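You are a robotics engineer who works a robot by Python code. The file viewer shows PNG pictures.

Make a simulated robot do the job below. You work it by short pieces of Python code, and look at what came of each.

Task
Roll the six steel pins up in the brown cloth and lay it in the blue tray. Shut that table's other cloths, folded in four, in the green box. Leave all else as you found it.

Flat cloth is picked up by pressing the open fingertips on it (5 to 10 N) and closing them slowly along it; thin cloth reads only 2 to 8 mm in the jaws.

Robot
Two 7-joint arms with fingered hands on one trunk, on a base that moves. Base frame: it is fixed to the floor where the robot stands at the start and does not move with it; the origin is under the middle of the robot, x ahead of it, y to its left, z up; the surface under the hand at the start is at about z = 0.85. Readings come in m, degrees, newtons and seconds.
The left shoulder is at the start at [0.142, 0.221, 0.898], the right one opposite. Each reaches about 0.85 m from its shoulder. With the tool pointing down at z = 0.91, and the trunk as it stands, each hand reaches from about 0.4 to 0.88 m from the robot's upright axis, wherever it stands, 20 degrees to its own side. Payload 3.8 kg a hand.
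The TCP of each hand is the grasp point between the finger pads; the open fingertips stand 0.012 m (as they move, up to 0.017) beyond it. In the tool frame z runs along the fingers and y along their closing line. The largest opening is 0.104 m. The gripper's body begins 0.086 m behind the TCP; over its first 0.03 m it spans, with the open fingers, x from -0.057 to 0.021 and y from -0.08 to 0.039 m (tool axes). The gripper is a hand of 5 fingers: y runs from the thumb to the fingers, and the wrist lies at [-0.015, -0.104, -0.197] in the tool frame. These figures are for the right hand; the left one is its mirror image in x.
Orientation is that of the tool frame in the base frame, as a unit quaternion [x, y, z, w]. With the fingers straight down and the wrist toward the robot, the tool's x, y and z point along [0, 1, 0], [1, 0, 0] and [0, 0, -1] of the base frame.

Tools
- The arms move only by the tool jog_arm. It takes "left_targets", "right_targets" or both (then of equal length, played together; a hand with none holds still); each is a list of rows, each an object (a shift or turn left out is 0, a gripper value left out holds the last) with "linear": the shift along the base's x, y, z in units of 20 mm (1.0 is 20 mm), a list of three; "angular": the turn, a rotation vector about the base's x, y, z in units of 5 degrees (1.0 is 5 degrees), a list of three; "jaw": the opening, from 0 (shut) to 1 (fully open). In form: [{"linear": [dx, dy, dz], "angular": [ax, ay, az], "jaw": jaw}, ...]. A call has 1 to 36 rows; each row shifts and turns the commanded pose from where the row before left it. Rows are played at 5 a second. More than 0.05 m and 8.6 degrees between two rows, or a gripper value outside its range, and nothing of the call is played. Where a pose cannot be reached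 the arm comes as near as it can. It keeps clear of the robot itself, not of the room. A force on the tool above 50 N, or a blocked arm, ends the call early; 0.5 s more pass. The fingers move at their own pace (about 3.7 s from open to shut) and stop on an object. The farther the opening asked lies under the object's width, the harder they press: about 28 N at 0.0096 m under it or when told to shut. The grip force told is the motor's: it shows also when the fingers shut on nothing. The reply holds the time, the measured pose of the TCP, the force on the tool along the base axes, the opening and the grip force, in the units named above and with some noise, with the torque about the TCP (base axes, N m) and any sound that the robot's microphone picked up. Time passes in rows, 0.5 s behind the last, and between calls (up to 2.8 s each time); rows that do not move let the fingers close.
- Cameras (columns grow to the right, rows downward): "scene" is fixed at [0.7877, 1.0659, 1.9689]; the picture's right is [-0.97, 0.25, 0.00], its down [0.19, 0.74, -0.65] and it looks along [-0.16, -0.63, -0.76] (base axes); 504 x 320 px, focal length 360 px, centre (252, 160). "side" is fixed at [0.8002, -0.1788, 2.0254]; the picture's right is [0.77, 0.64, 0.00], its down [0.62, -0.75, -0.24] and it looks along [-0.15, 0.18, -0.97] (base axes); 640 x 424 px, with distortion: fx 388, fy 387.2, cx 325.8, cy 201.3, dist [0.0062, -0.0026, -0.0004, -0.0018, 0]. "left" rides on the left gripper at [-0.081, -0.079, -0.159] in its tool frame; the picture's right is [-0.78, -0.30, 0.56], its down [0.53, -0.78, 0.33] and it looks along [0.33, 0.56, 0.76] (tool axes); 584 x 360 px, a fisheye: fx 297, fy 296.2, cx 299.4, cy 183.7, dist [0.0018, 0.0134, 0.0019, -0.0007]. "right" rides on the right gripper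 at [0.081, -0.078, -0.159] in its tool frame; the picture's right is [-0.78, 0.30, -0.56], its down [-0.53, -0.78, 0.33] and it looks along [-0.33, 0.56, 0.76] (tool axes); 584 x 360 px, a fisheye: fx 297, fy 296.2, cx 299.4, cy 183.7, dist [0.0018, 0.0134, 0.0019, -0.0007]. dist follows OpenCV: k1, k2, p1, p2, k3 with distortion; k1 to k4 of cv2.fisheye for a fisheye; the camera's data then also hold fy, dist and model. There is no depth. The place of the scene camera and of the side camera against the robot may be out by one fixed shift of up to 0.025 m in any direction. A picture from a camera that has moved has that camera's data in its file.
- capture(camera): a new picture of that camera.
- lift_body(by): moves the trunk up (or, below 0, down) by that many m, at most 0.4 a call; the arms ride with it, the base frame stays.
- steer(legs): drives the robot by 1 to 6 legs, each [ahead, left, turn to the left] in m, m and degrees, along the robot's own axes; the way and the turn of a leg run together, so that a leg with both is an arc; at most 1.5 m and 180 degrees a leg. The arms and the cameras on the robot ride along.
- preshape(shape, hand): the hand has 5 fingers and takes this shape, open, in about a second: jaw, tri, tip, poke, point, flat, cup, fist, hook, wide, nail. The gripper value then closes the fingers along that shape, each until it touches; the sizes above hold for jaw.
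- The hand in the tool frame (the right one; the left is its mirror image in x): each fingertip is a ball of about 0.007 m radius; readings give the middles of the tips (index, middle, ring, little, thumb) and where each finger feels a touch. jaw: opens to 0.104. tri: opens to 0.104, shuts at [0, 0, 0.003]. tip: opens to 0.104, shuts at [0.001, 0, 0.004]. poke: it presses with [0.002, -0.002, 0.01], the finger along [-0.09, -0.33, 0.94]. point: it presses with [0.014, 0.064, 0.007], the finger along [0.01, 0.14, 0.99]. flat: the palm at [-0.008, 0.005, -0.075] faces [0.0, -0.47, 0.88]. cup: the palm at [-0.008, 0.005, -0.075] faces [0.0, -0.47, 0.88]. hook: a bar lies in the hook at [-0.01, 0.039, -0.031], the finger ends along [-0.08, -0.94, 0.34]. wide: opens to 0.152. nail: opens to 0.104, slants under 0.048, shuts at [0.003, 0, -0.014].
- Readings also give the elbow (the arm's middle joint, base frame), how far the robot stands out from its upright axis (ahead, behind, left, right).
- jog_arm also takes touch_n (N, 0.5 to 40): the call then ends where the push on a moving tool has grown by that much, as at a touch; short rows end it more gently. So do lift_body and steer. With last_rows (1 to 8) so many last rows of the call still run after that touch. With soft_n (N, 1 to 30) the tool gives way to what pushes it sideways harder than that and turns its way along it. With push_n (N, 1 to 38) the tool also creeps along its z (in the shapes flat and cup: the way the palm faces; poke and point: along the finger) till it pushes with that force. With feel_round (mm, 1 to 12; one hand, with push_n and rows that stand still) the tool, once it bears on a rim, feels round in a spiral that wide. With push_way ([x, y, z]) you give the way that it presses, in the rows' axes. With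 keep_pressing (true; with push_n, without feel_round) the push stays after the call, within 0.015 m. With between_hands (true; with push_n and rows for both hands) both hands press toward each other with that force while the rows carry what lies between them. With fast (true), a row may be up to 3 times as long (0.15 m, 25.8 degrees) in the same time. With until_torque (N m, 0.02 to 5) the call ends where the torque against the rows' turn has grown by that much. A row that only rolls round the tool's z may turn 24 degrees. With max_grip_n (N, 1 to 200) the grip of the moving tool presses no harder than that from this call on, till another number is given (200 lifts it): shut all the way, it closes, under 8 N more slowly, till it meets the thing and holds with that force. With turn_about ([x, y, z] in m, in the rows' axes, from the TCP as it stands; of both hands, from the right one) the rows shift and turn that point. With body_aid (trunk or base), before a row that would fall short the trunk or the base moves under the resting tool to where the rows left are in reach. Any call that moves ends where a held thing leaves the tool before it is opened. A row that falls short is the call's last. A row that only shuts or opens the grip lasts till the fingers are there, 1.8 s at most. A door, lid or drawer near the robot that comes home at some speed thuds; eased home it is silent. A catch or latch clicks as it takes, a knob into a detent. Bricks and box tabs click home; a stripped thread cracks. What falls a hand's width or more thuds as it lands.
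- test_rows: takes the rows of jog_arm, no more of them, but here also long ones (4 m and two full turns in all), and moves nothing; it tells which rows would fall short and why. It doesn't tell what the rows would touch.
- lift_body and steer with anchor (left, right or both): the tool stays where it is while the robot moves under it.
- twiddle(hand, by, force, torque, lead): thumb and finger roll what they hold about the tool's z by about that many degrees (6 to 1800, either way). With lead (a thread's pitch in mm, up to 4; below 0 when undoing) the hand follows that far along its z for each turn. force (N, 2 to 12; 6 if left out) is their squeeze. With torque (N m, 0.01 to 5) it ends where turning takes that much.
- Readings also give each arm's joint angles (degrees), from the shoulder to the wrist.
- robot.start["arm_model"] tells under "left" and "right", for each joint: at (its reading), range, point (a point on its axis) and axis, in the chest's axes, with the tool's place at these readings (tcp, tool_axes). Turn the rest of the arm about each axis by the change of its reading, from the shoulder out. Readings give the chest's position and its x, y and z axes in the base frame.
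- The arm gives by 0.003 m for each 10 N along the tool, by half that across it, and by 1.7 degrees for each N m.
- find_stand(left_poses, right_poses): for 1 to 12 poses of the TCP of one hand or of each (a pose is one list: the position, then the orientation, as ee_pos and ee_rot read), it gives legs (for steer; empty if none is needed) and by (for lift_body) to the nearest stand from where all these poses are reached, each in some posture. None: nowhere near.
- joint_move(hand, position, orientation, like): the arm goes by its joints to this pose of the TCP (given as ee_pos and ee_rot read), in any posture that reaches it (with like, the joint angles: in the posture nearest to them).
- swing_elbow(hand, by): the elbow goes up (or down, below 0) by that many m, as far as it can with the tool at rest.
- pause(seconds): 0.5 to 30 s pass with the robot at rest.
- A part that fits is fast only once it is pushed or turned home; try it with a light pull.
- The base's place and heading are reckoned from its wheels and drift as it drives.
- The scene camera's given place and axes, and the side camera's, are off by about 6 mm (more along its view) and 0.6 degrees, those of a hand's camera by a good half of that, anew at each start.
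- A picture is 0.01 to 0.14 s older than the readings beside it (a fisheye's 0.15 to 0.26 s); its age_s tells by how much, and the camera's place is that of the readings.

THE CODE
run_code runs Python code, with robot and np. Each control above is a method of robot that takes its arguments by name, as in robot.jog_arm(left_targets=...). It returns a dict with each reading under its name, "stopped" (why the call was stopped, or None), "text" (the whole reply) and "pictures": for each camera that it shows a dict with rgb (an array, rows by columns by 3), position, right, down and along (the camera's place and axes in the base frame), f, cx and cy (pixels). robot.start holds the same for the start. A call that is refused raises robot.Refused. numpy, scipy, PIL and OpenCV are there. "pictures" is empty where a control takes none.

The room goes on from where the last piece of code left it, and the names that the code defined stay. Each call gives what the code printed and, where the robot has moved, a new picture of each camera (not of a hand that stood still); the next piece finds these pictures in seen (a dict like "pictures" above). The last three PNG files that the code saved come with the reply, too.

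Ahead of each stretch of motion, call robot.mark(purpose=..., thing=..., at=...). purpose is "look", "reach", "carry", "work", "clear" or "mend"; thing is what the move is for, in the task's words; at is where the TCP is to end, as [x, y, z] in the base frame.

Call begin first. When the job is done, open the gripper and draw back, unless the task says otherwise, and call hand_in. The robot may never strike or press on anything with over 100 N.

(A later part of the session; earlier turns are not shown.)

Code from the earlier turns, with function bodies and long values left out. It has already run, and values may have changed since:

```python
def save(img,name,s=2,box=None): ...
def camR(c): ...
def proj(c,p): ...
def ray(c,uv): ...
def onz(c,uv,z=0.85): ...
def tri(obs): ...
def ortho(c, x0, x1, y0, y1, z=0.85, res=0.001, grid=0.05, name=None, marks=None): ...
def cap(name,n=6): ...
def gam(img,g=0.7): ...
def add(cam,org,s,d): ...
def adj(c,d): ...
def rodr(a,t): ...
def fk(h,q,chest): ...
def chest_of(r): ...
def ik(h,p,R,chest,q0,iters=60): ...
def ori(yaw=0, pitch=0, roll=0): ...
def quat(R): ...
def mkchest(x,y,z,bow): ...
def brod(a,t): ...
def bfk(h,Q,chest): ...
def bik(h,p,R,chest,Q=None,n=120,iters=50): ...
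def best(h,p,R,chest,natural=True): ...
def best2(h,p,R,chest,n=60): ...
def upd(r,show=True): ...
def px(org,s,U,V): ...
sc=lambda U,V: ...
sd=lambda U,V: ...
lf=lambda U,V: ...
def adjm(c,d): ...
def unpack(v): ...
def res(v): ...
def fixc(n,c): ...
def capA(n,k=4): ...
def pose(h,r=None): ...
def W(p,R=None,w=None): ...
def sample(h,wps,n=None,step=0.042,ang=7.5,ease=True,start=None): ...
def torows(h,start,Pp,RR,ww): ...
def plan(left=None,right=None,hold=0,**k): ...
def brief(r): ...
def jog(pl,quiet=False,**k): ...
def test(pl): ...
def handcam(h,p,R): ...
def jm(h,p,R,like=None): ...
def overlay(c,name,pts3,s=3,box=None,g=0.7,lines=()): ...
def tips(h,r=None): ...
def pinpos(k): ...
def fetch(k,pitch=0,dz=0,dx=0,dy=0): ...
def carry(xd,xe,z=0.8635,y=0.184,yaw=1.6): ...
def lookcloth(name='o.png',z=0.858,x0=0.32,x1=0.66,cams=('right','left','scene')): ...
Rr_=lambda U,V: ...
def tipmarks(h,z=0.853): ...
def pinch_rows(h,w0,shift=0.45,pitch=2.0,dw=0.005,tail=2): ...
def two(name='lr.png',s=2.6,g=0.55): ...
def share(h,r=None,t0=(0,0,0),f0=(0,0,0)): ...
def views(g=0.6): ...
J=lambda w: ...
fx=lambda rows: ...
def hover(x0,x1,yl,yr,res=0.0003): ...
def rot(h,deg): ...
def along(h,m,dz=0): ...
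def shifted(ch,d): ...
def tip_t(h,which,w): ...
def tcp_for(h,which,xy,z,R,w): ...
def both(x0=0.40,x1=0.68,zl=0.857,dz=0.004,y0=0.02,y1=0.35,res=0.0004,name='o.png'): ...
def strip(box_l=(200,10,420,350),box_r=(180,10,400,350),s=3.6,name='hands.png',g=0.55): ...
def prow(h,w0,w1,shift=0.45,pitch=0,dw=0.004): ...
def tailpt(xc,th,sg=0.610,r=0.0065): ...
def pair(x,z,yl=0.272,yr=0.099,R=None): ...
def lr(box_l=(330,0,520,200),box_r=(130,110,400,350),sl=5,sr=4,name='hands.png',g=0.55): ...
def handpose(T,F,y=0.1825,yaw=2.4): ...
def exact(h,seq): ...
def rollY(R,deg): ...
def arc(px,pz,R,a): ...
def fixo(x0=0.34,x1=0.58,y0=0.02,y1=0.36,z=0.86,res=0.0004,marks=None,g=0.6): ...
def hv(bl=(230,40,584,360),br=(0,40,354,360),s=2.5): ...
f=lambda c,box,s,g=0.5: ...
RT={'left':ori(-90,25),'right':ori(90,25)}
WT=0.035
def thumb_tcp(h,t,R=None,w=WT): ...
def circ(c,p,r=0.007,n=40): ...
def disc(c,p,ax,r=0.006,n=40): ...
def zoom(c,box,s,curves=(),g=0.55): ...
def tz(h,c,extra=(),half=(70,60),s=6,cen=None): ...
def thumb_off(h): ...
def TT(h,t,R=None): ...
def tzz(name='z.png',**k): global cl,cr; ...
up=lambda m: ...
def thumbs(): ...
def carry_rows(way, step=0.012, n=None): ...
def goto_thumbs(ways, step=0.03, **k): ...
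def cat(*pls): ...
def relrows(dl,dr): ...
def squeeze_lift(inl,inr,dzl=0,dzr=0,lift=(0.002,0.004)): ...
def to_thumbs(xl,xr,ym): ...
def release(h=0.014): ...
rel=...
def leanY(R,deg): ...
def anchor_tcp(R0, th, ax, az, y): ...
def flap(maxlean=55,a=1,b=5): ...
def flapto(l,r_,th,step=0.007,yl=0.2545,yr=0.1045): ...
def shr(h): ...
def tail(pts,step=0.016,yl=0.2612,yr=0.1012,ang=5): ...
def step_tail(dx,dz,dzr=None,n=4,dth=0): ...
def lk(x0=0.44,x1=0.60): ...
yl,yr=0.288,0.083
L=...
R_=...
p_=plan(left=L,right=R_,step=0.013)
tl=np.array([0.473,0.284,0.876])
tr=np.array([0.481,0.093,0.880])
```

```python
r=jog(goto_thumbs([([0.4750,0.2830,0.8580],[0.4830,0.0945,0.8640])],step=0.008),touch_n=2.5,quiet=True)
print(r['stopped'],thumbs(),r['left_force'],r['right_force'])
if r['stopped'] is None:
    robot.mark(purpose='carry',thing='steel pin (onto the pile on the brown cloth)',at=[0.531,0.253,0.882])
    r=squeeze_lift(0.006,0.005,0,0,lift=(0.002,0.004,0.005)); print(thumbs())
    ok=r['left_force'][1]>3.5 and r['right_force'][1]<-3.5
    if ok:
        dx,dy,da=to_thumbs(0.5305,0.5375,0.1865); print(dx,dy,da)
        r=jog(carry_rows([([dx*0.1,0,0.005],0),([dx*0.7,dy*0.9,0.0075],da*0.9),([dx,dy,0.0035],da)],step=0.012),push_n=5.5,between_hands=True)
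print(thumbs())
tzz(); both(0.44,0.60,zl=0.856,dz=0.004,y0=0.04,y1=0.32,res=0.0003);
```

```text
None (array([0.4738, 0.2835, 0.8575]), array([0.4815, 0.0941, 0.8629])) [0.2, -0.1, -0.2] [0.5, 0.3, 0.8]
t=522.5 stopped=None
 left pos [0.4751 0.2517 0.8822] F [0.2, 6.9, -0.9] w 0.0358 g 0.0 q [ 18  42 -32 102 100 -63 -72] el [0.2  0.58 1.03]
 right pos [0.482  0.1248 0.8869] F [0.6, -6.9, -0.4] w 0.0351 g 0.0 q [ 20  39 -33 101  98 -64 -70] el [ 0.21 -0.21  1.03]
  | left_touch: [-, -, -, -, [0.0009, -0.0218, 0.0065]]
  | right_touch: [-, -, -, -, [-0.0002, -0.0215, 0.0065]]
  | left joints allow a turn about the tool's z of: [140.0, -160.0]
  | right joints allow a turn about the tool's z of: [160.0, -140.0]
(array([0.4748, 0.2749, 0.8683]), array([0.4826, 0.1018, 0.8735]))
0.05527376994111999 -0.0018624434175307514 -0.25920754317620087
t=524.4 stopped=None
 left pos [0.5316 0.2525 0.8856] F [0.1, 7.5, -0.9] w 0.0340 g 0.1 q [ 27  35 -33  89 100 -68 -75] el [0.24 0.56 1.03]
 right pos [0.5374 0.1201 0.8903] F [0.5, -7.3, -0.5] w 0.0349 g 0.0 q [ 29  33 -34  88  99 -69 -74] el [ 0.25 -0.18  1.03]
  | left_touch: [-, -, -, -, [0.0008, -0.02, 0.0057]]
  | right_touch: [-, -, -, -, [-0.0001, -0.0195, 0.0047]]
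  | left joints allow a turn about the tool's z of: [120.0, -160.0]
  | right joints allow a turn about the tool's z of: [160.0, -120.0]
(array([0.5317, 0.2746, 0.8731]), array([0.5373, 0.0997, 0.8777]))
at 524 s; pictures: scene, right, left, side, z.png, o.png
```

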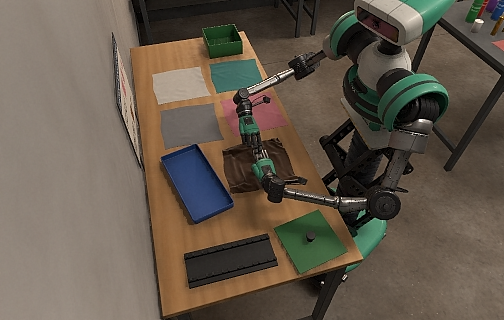

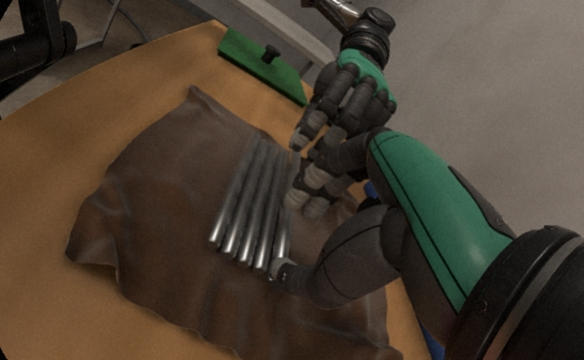

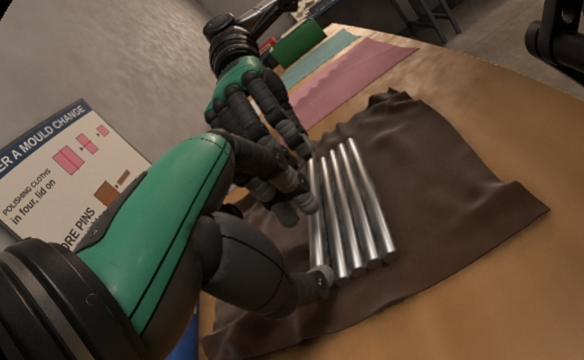

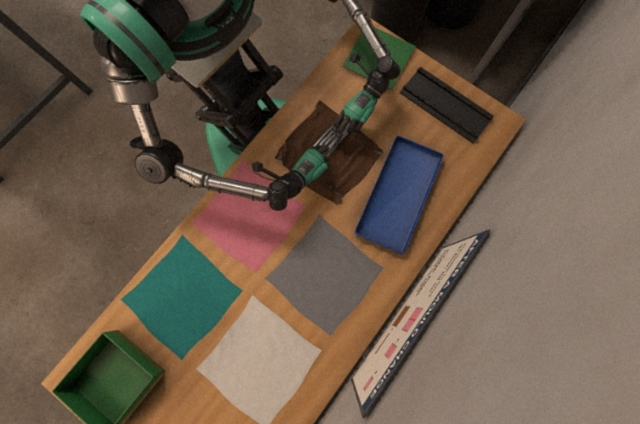

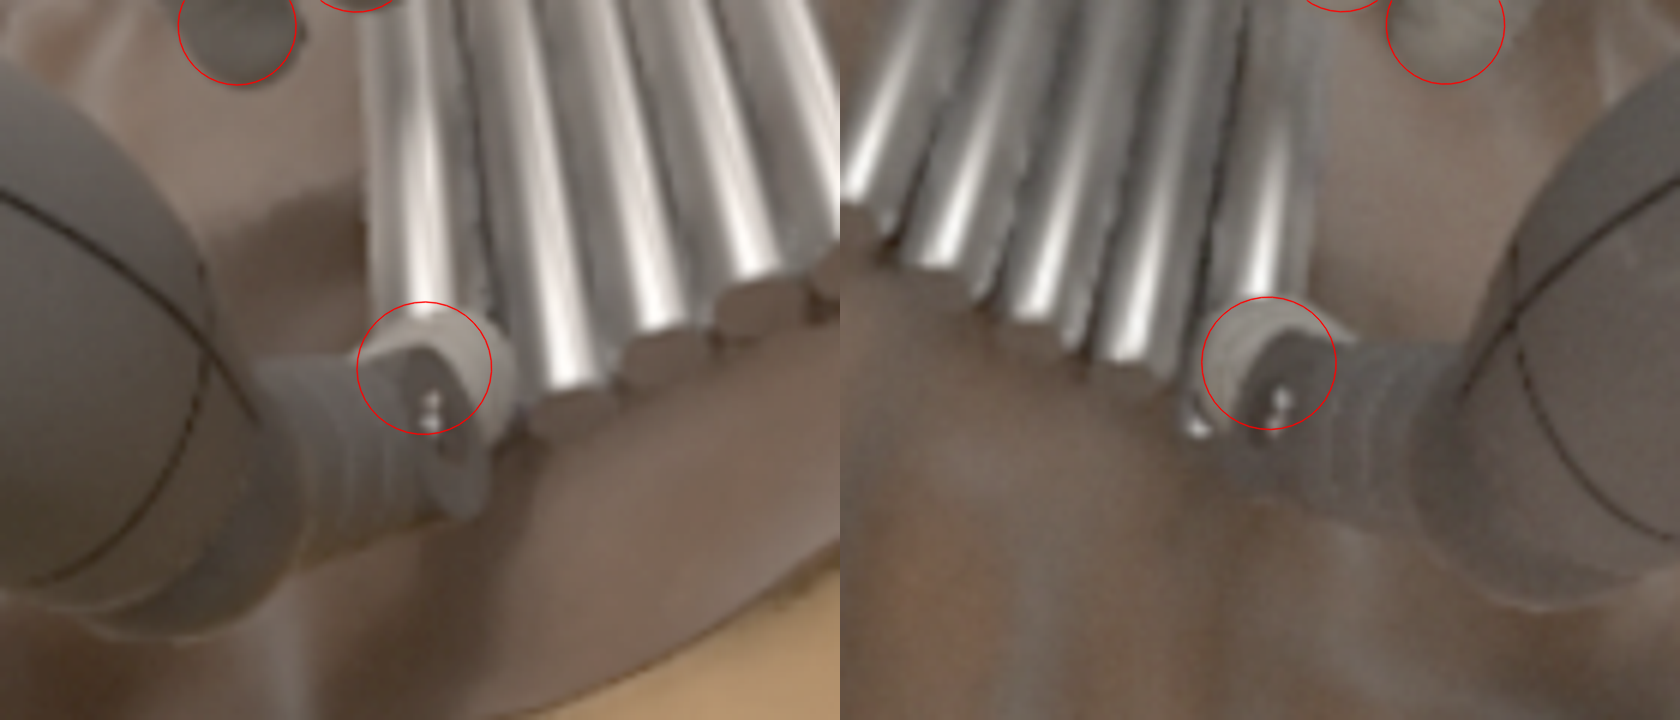

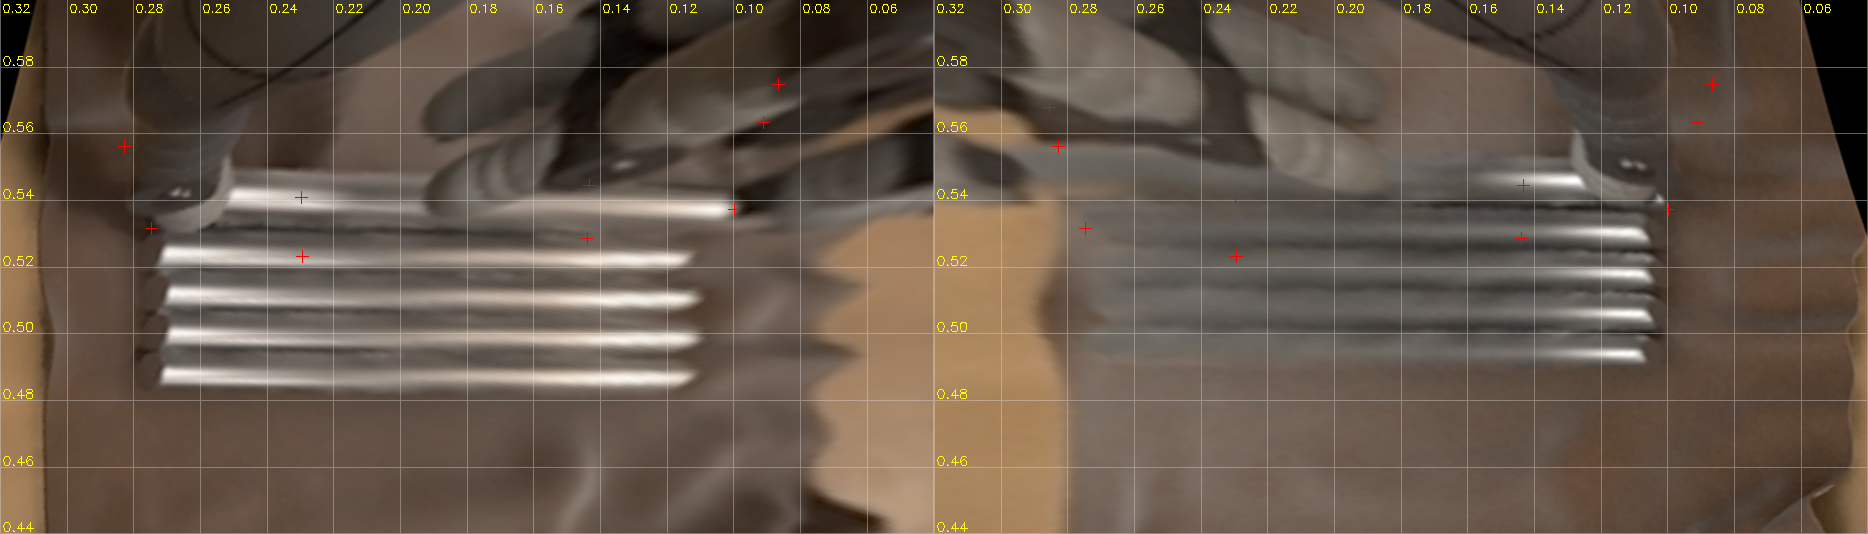

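```python
r=jog(relrows([[-0.0015,0,-0.0018],[-0.0004,0,-0.0013],[0,0,-0.0009],[0,0,0]],[[0.0003,0,-0.0017],[0,0,-0.0013],[0,0,-0.0009],[0,0,0]]),push_n=4.2,between_hands=True)
print(thumbs())
robot.mark(purpose='clear',thing='steel pin',at=[0.53,0.263,0.895])
r=jog(rel,quiet=True)
robot.mark(purpose='reach',thing='steel pin (rear one, to go on top)',at=[0.487,0.262,0.89])
tl=np.array([0.487,0.2845,0.876]); tr=np.array([0.495,0.094,0.880])
r=jog(goto_thumbs([(tl,tr)],step=0.018))
print(thumbs())
both(0.44,0.60,zl=0.856,dz=0.004,y0=0.04,y1=0.32,res=0.0003); fixo(0.44,0.60,0.04,0.32,0.858,0.0003);
```

```text
t=525.8 stopped=None
 left pos [0.5293 0.253  0.8815] F [0.2, 4.5, -0.5] w 0.0343 g 0.1 q [ 26  35 -33  89 100 -68 -75] el [0.24 0.56 1.03]
 right pos [0.5372 0.1192 0.8862] F [0.8, -4.6, -0.2] w 0.0342 g 0.1 q [ 29  33 -34  87  99 -69 -74] el [ 0.25 -0.18  1.03]
  | left_touch: [-, -, -, -, [0.0, -0.019, 0.0067]]
  | right_touch: [-, -, -, -, [0.0005, -0.0187, 0.0044]]
  | left joints allow a turn about the tool's z of: [120.0, -160.0]
  | right joints allow a turn about the tool's z of: [160.0, -120.0]
(array([0.5287, 0.274 , 0.8686]), array([0.5371, 0.0988, 0.8736]))
t=528.6 stopped=None
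 left pos [0.4868 0.2625 0.8901] F [-0.3, -0.3, 0.1] w 0.0338 g 0.0 q [ 19  41 -30 100 101 -66 -73] el [0.21 0.58 1.03]
 right pos [0.4936 0.1153 0.8926] F [0.8, 0.5, 0.4] w 0.0338 g 0.0 q [ 21  38 -32  99  99 -66 -71] el [ 0.21 -0.21  1.03]
  | left joints allow a turn about the tool's z of: [130.0, -160.0]
  | right joints allow a turn about the tool's z of: [160.0, -130.0]
(array([0.487 , 0.283 , 0.8766]), array([0.4933, 0.0933, 0.8796]))
at 529 s; pictures: scene, right, left, side, o.png, fo.png
```

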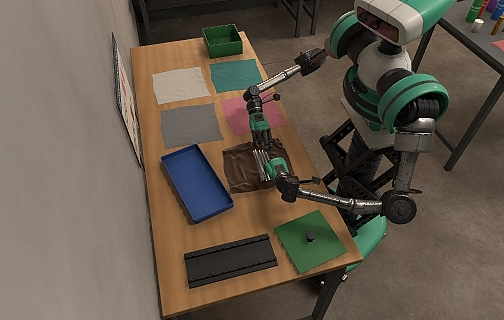

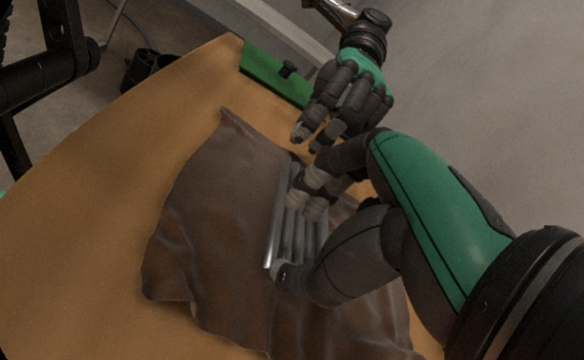

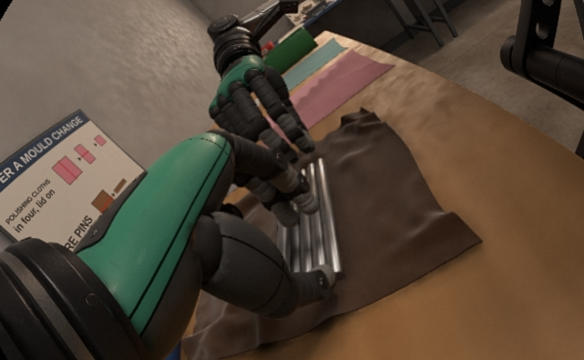

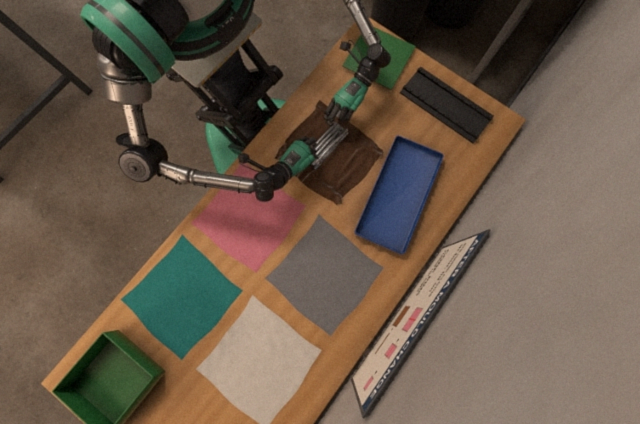

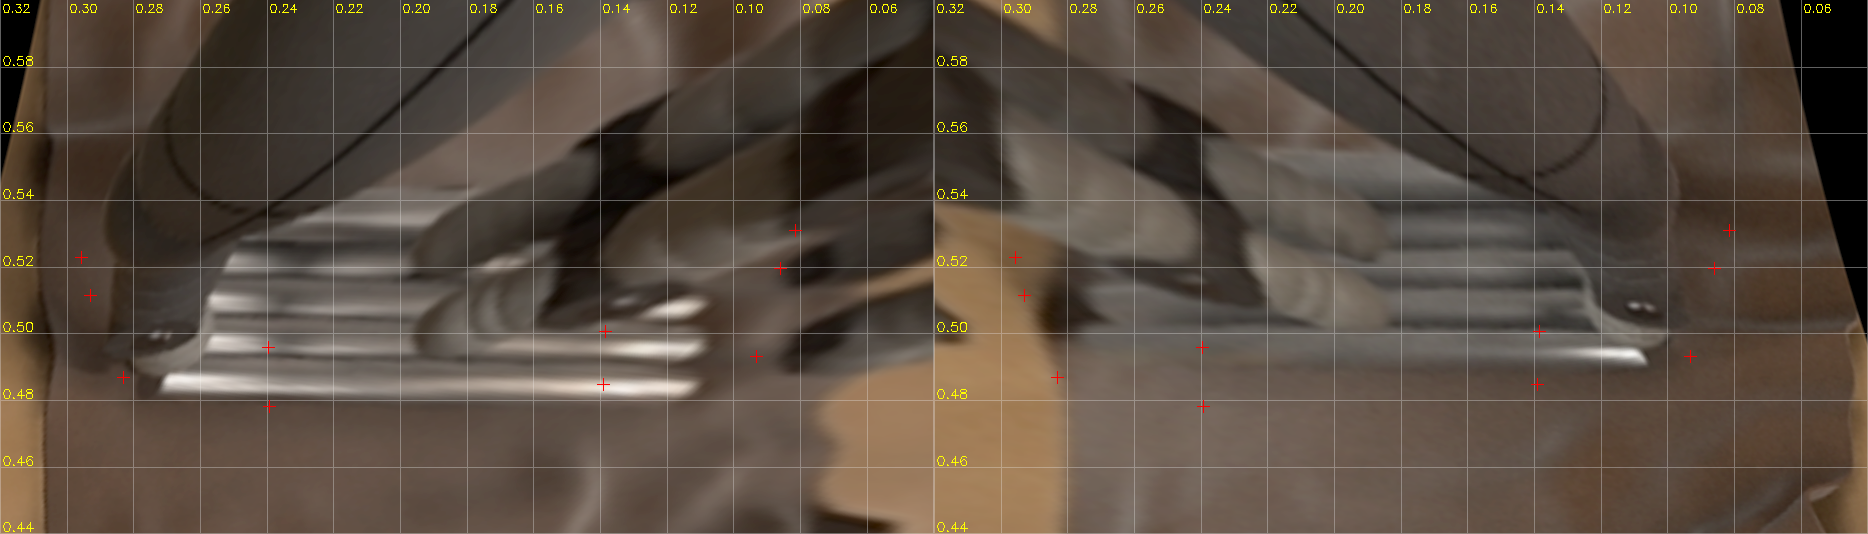

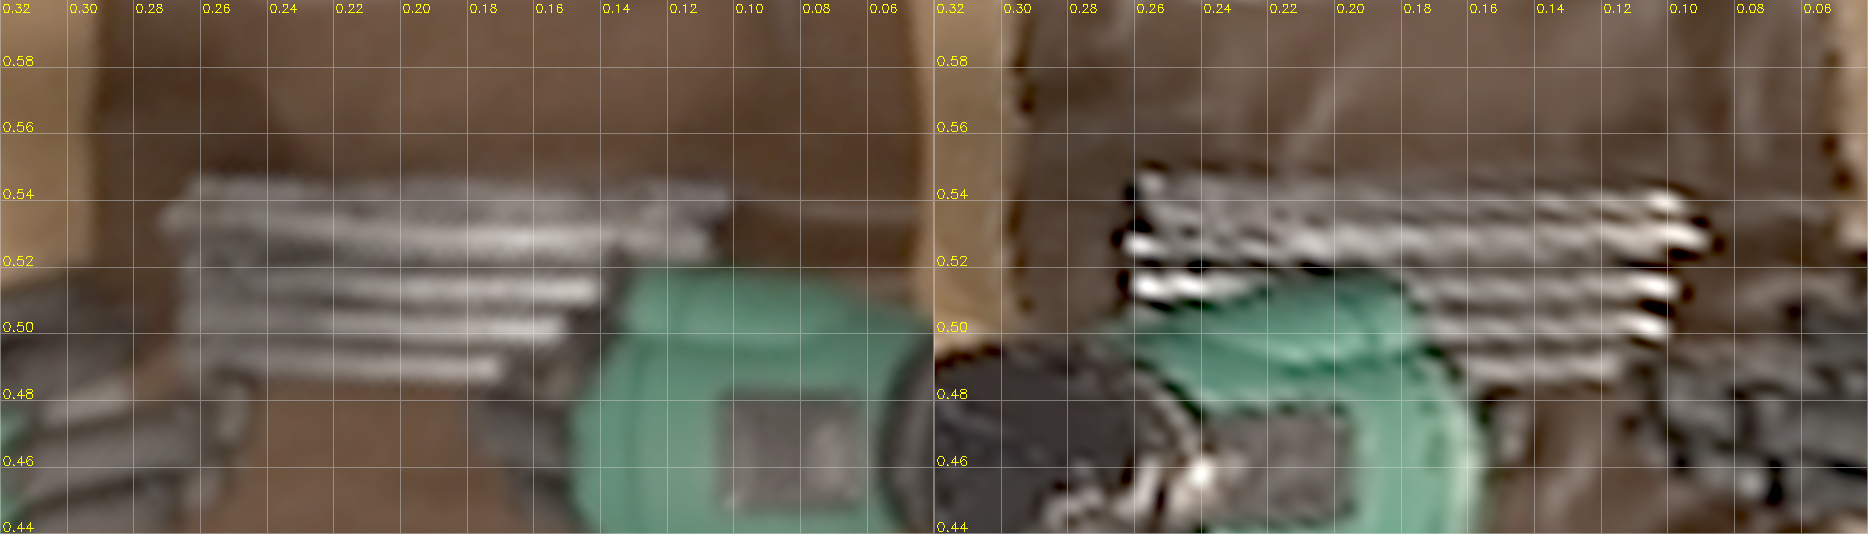

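```python
r=jog(goto_thumbs([([0.4868,0.2835,0.8580],[0.4950,0.0960,0.8643])],step=0.008),touch_n=2.5,quiet=True)
print(r['stopped'],thumbs(),r['left_force'],r['right_force'])
if r['stopped'] is None:
    robot.mark(purpose='carry',thing='steel pin (onto the pile on the brown cloth)',at=[0.518,0.253,0.882])
    r=squeeze_lift(0.006,0.005,0,0,lift=(0.002,0.004,0.005)); print(thumbs())
    ok=r['left_force'][1]>3.5 and r['right_force'][1]<-3.5
    if ok:
        dx,dy,da=to_thumbs(0.5150,0.5230,0.1870); print(dx,dy,da)
        r=jog(carry_rows([([dx*0.12,0,0.004],0),([dx*0.7,dy*0.9,0.006],da*0.9),([dx,dy,0.003],da)],step=0.009),push_n=5.5,between_hands=True)
print(thumbs())
tzz(); both(0.44,0.60,zl=0.866,dz=0.004,y0=0.04,y1=0.32,res=0.0003);
```

```text
None (array([0.4875, 0.2827, 0.8577]), array([0.4936, 0.0958, 0.8647])) [-0.1, 0.1, 0.0] [0.4, 0.4, 0.5]
t=532.4 stopped=None
 left pos [0.4882 0.2516 0.8812] F [0.3, 6.4, -0.7] w 0.0352 g 0.1 q [ 19  40 -32  99  99 -65 -72] el [0.21 0.58 1.03]
 right pos [0.4933 0.1268 0.8871] F [0.6, -6.0, -0.3] w 0.0340 g 0.1 q [ 21  37 -33  98  97 -65 -70] el [ 0.22 -0.2   1.02]
  | left_touch: [-, -, -, -, [0.0062, -0.0285, 0.011]]
  | right_touch: [-, -, -, -, [-0.0001, -0.0216, 0.0057]]
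  | left joints allow a turn about the tool's z of: [130.0, -160.0]
  | right joints allow a turn about the tool's z of: [160.0, -140.0]
(array([0.4882, 0.2749, 0.868 ]), array([0.4928, 0.1047, 0.8733]))
0.028530852160484454 -0.002799708856985633 1.1331503575590856
t=534.1 stopped=None
 left pos [0.5144 0.251  0.8867] F [-0.6, 6.9, 3.2] w 0.0333 g 0.0 q [ 24  37 -32  93  99 -67 -73] el [0.23 0.56 1.03]
 right pos [0.524  0.1222 0.8908] F [0.4, -6.8, 0.2] w 0.0355 g 0.1 q [ 26  34 -33  92  98 -68 -72] el [ 0.24 -0.19  1.03]
  | left_touch: [-, -, -, -, [0.0058, -0.0233, 0.0102]]
  | right_touch: [-, -, -, -, [0.0008, -0.0212, 0.0049]]
  | left joints allow a turn about the tool's z of: [130.0, -160.0]
  | right joints allow a turn about the tool's z of: [160.0, -130.0]
(array([0.5147, 0.271 , 0.8741]), array([0.5235, 0.1001, 0.877 ]))
at 534 s; pictures: scene, right, left, side, z.png, o.png
```

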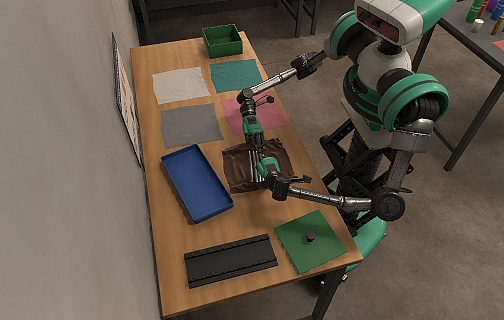

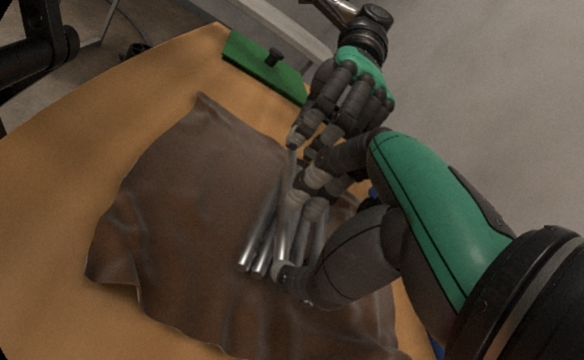

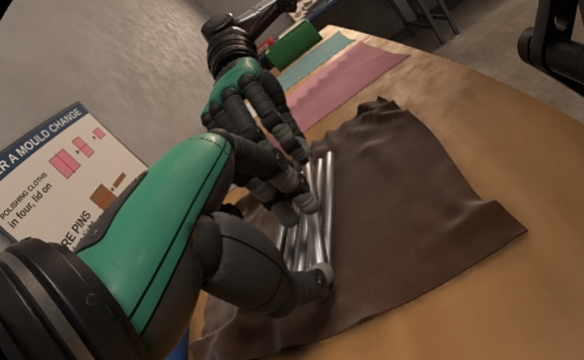

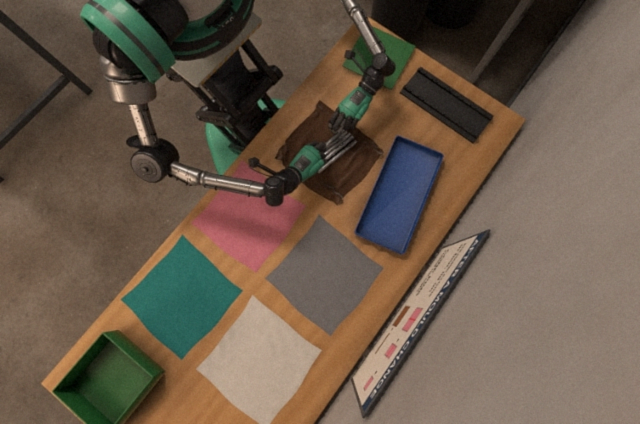

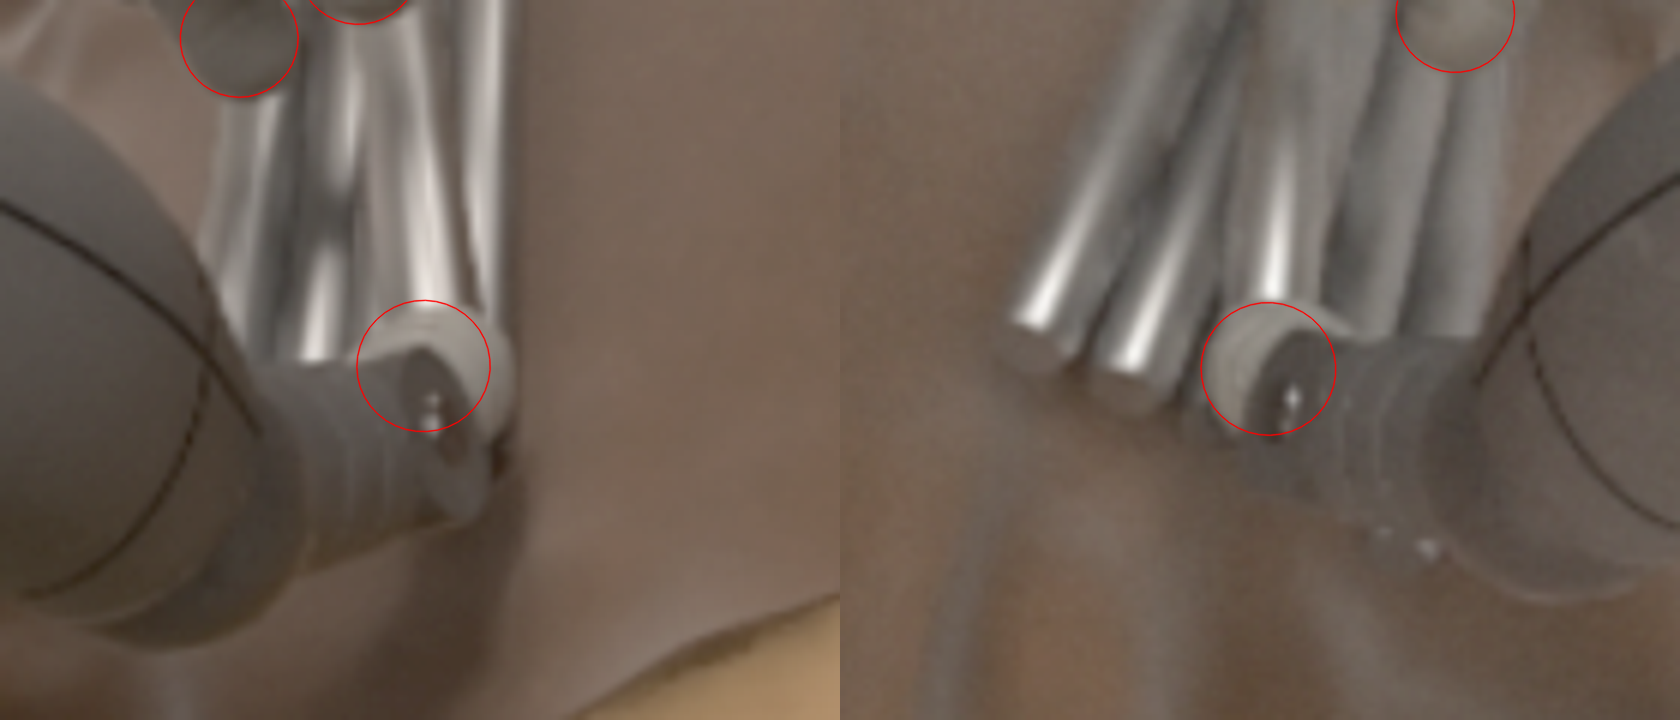

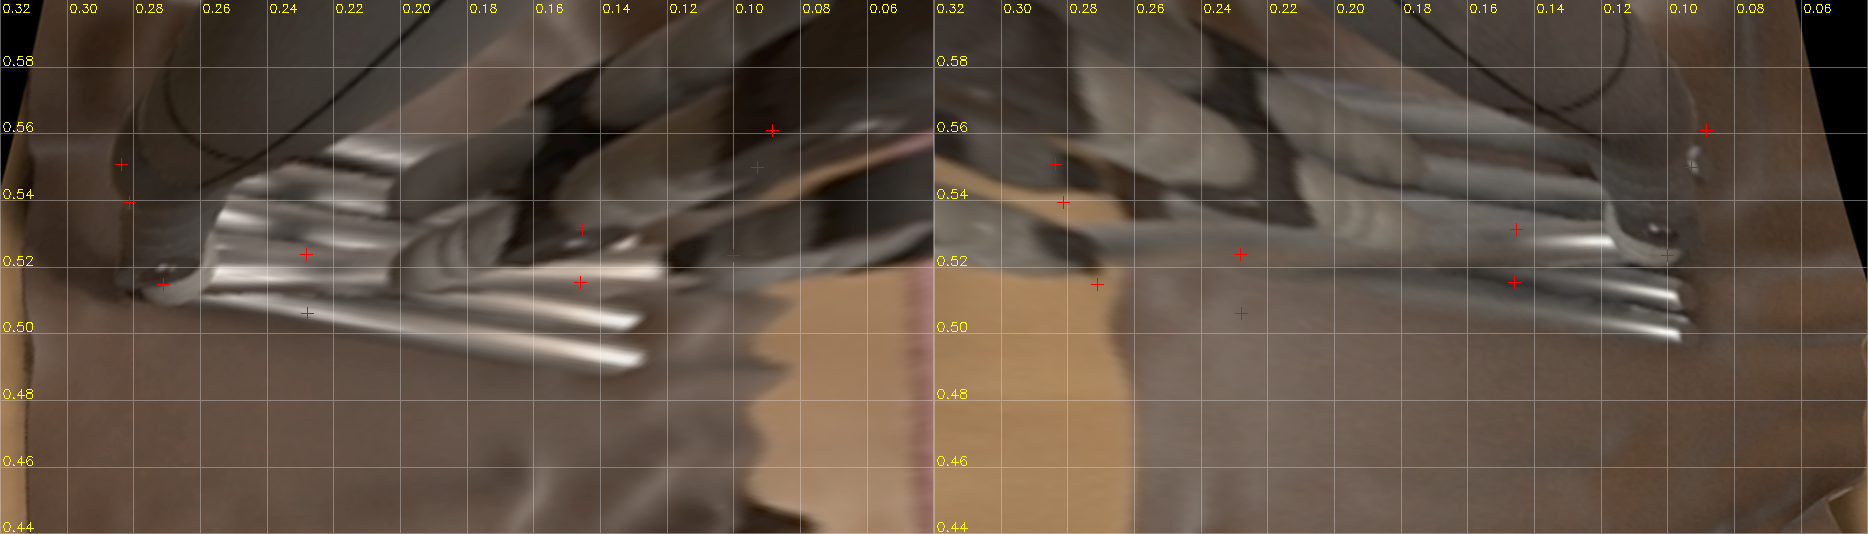

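```python
robot.mark(purpose='mend',thing='steel pins (straighten the row)',at=[0.484,0.252,0.872])
dl=[[-0.003,0,0],[-0.005,0,0],[-0.007,0,-0.001],[-0.007,0,-0.002],[-0.005,0,-0.002],[-0.003,0,-0.002],[0,0.002,-0.001],[0,0.004,-0.001],[0,0.003,-0.003],[0,0,-0.003]]
dr=[[-0.003,0,0],[-0.006,0,0],[-0.008,0,0],[-0.008,0,0],[-0.005,0,-0.002],[-0.003,0,-0.005],[0,-0.001,-0.004],[0,-0.002,-0.002],[0,-0.001,0],[0,0,0]]
r=jog(relrows(dl,dr))
print(thumbs())
tzz(); both(0.44,0.60,zl=0.856,dz=0.004,y0=0.04,y1=0.32,res=0.0003); fixo(0.44,0.60,0.04,0.32,0.858,0.0003);
```

```text
t=537.0 stopped=None
 left pos [0.4845 0.2576 0.8703] F [0.6, 0.2, 0.2] w 0.0340 g 0.0 q [ 18  40 -31  98 100 -65 -75] el [0.2  0.58 1.03]
 right pos [0.4904 0.1211 0.8782] F [0.9, -0.3, 0.2] w 0.0338 g 0.0 q [ 20  37 -32  98  98 -65 -72] el [ 0.21 -0.2   1.02]
  | left joints allow a turn about the tool's z of: [130.0, -160.0]
  | right joints allow a turn about the tool's z of: [170.0, -130.0]
(array([0.4853, 0.2765, 0.8594]), array([0.4917, 0.102 , 0.8665]))
at 538 s; pictures: scene, right, left, side, z.png, o.png, fo.png
```

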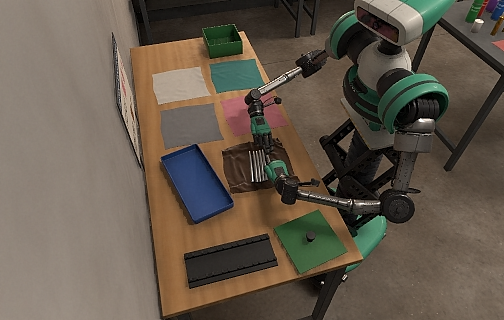

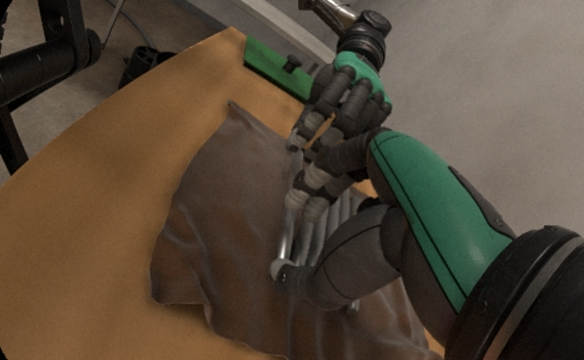

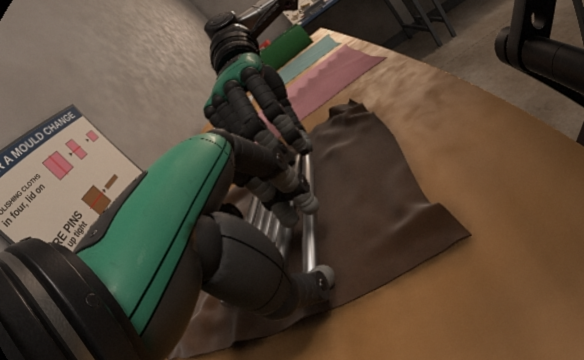

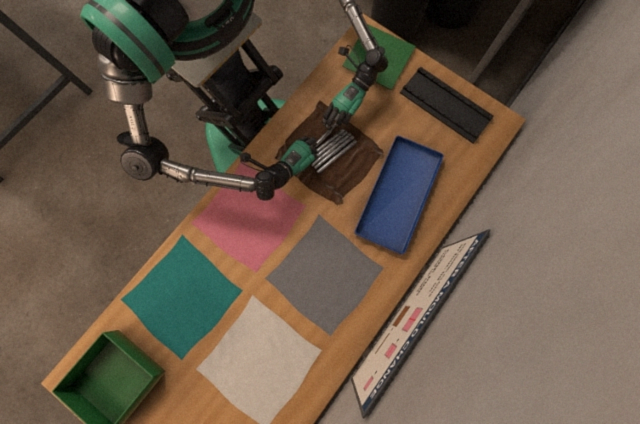

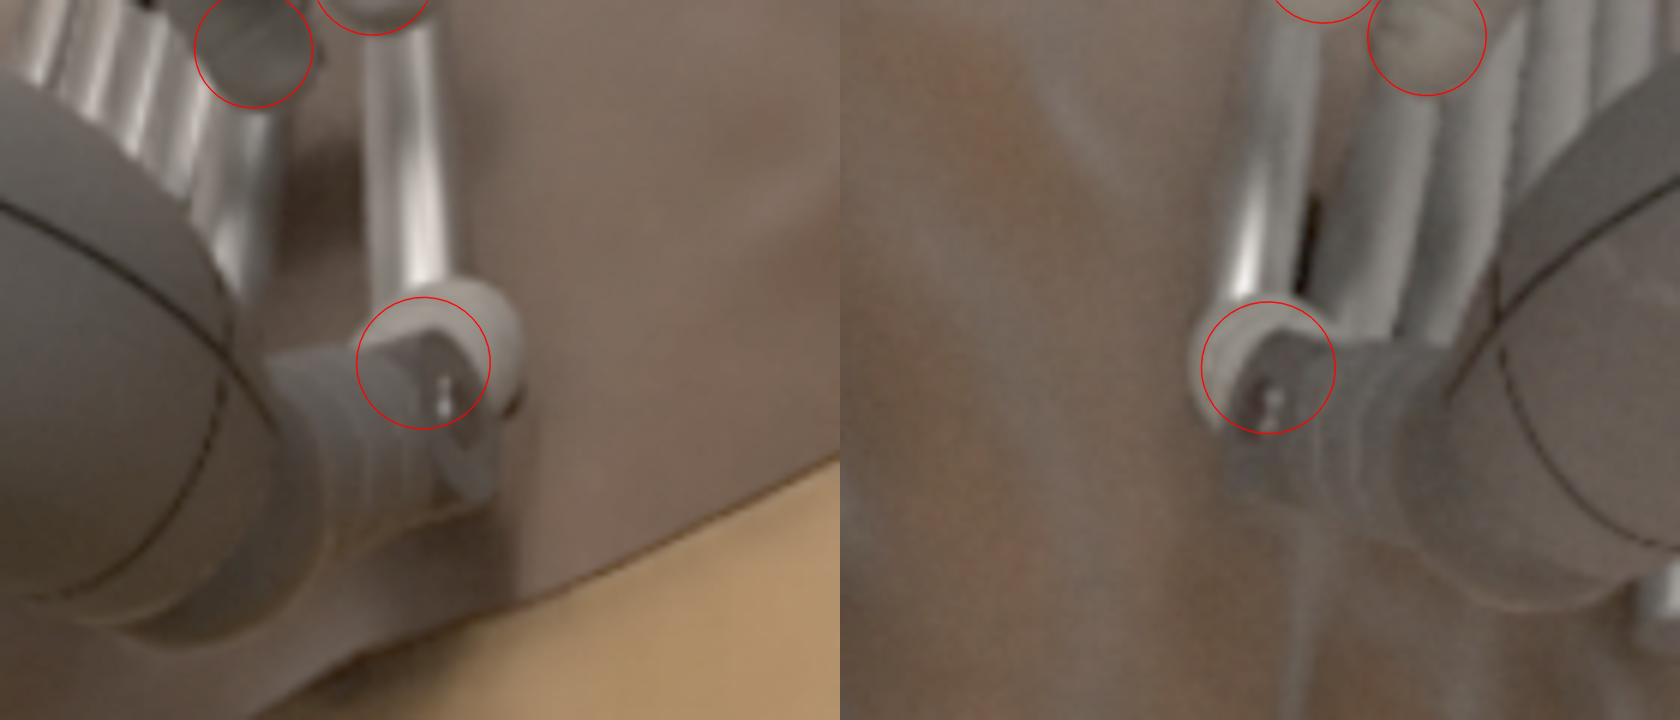

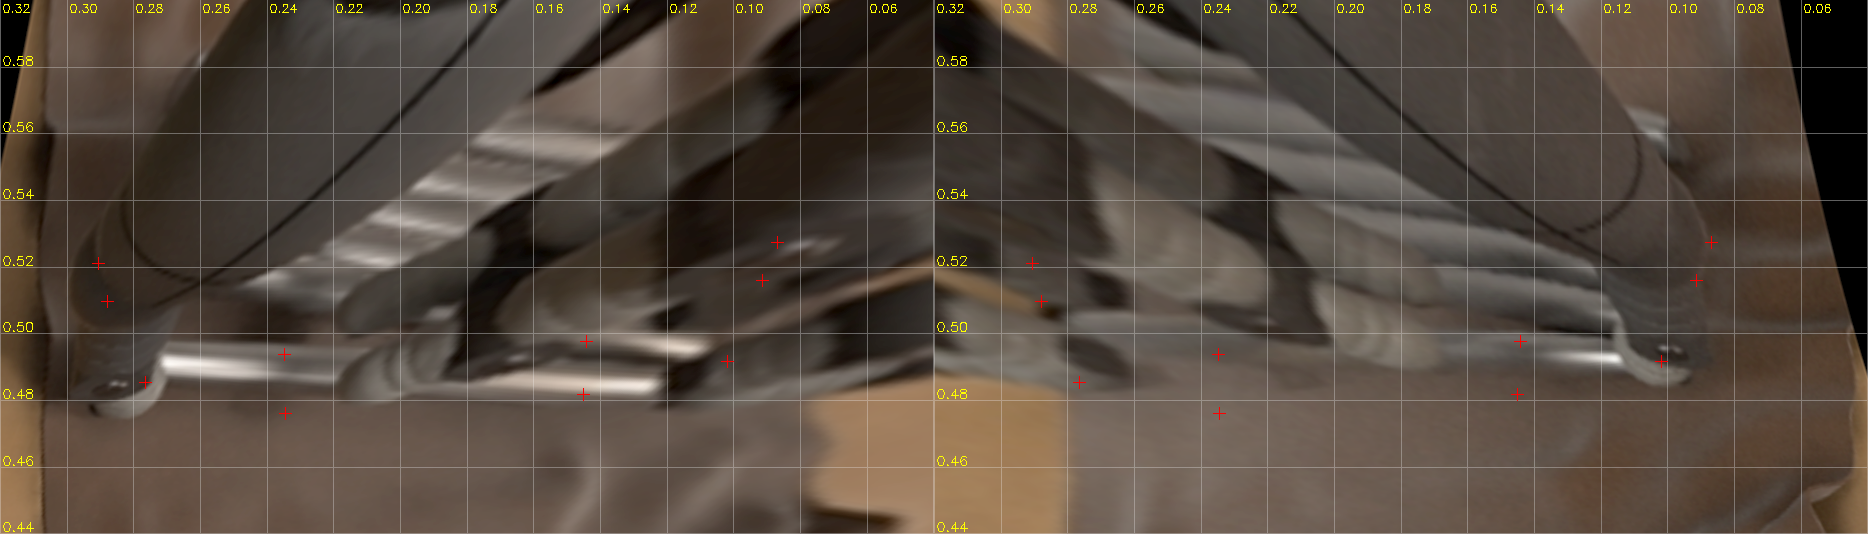

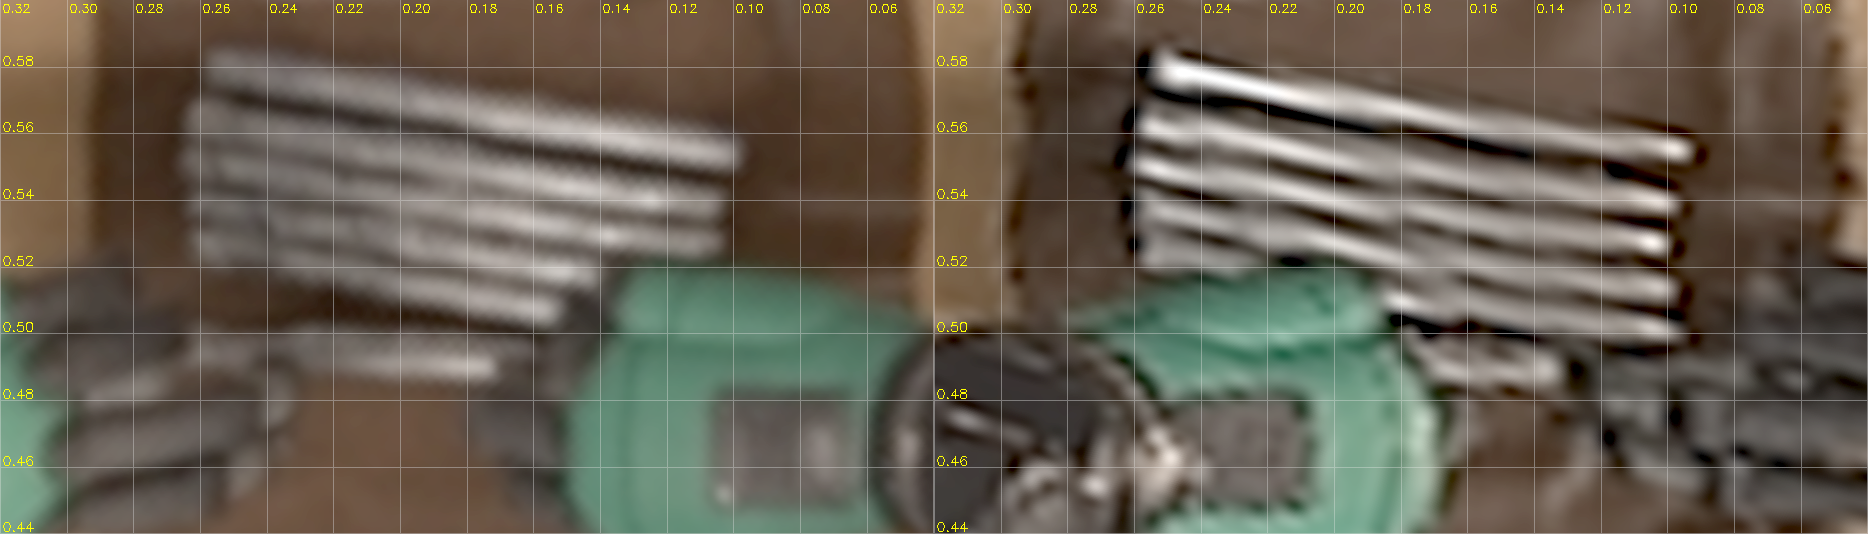

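```python
r=jog(relrows([[0,0.005,0.001],[0,0.003,0.006],[0,0,0.012]],[[0,-0.005,0.001],[0,-0.003,0.006],[0,0,0.010]]),quiet=True)
robot.mark(purpose='reach',thing='steel pin (front one)',at=[0.582,0.255,0.89])
tl=np.array([0.582,0.277,0.876]); tr=np.array([0.558,0.085,0.880])
r=jog(goto_thumbs([(tl+[-0.04,0.006,0.004],tr+[-0.03,0.002,0.004]),(tl,tr)],step=0.03))
print(thumbs())
tzz(half=(70,70)); both(0.46,0.62,zl=0.855,dz=0.005,y0=0.04,y1=0.32,res=0.0003);
```

```text
t=540.1 stopped=None
 left pos [0.5822 0.2551 0.8892] F [0.0, 0.3, -0.1] w 0.0355 g 0.0 q [ 35  28 -33  75 100 -74 -79] el [0.28 0.53 1.04]
 right pos [0.5577 0.1063 0.8931] F [0.8, 0.3, 0.1] w 0.0360 g 0.0 q [ 31  31 -32  82  99 -72 -76] el [ 0.26 -0.18  1.03]
  | left joints allow a turn about the tool's z of: [110.0, -170.0]
  | right joints allow a turn about the tool's z of: [170.0, -110.0]
(array([0.5818, 0.2766, 0.8752]), array([0.5583, 0.0849, 0.8811]))
at 540 s; pictures: scene, right, left, side, z.png, o.png
```

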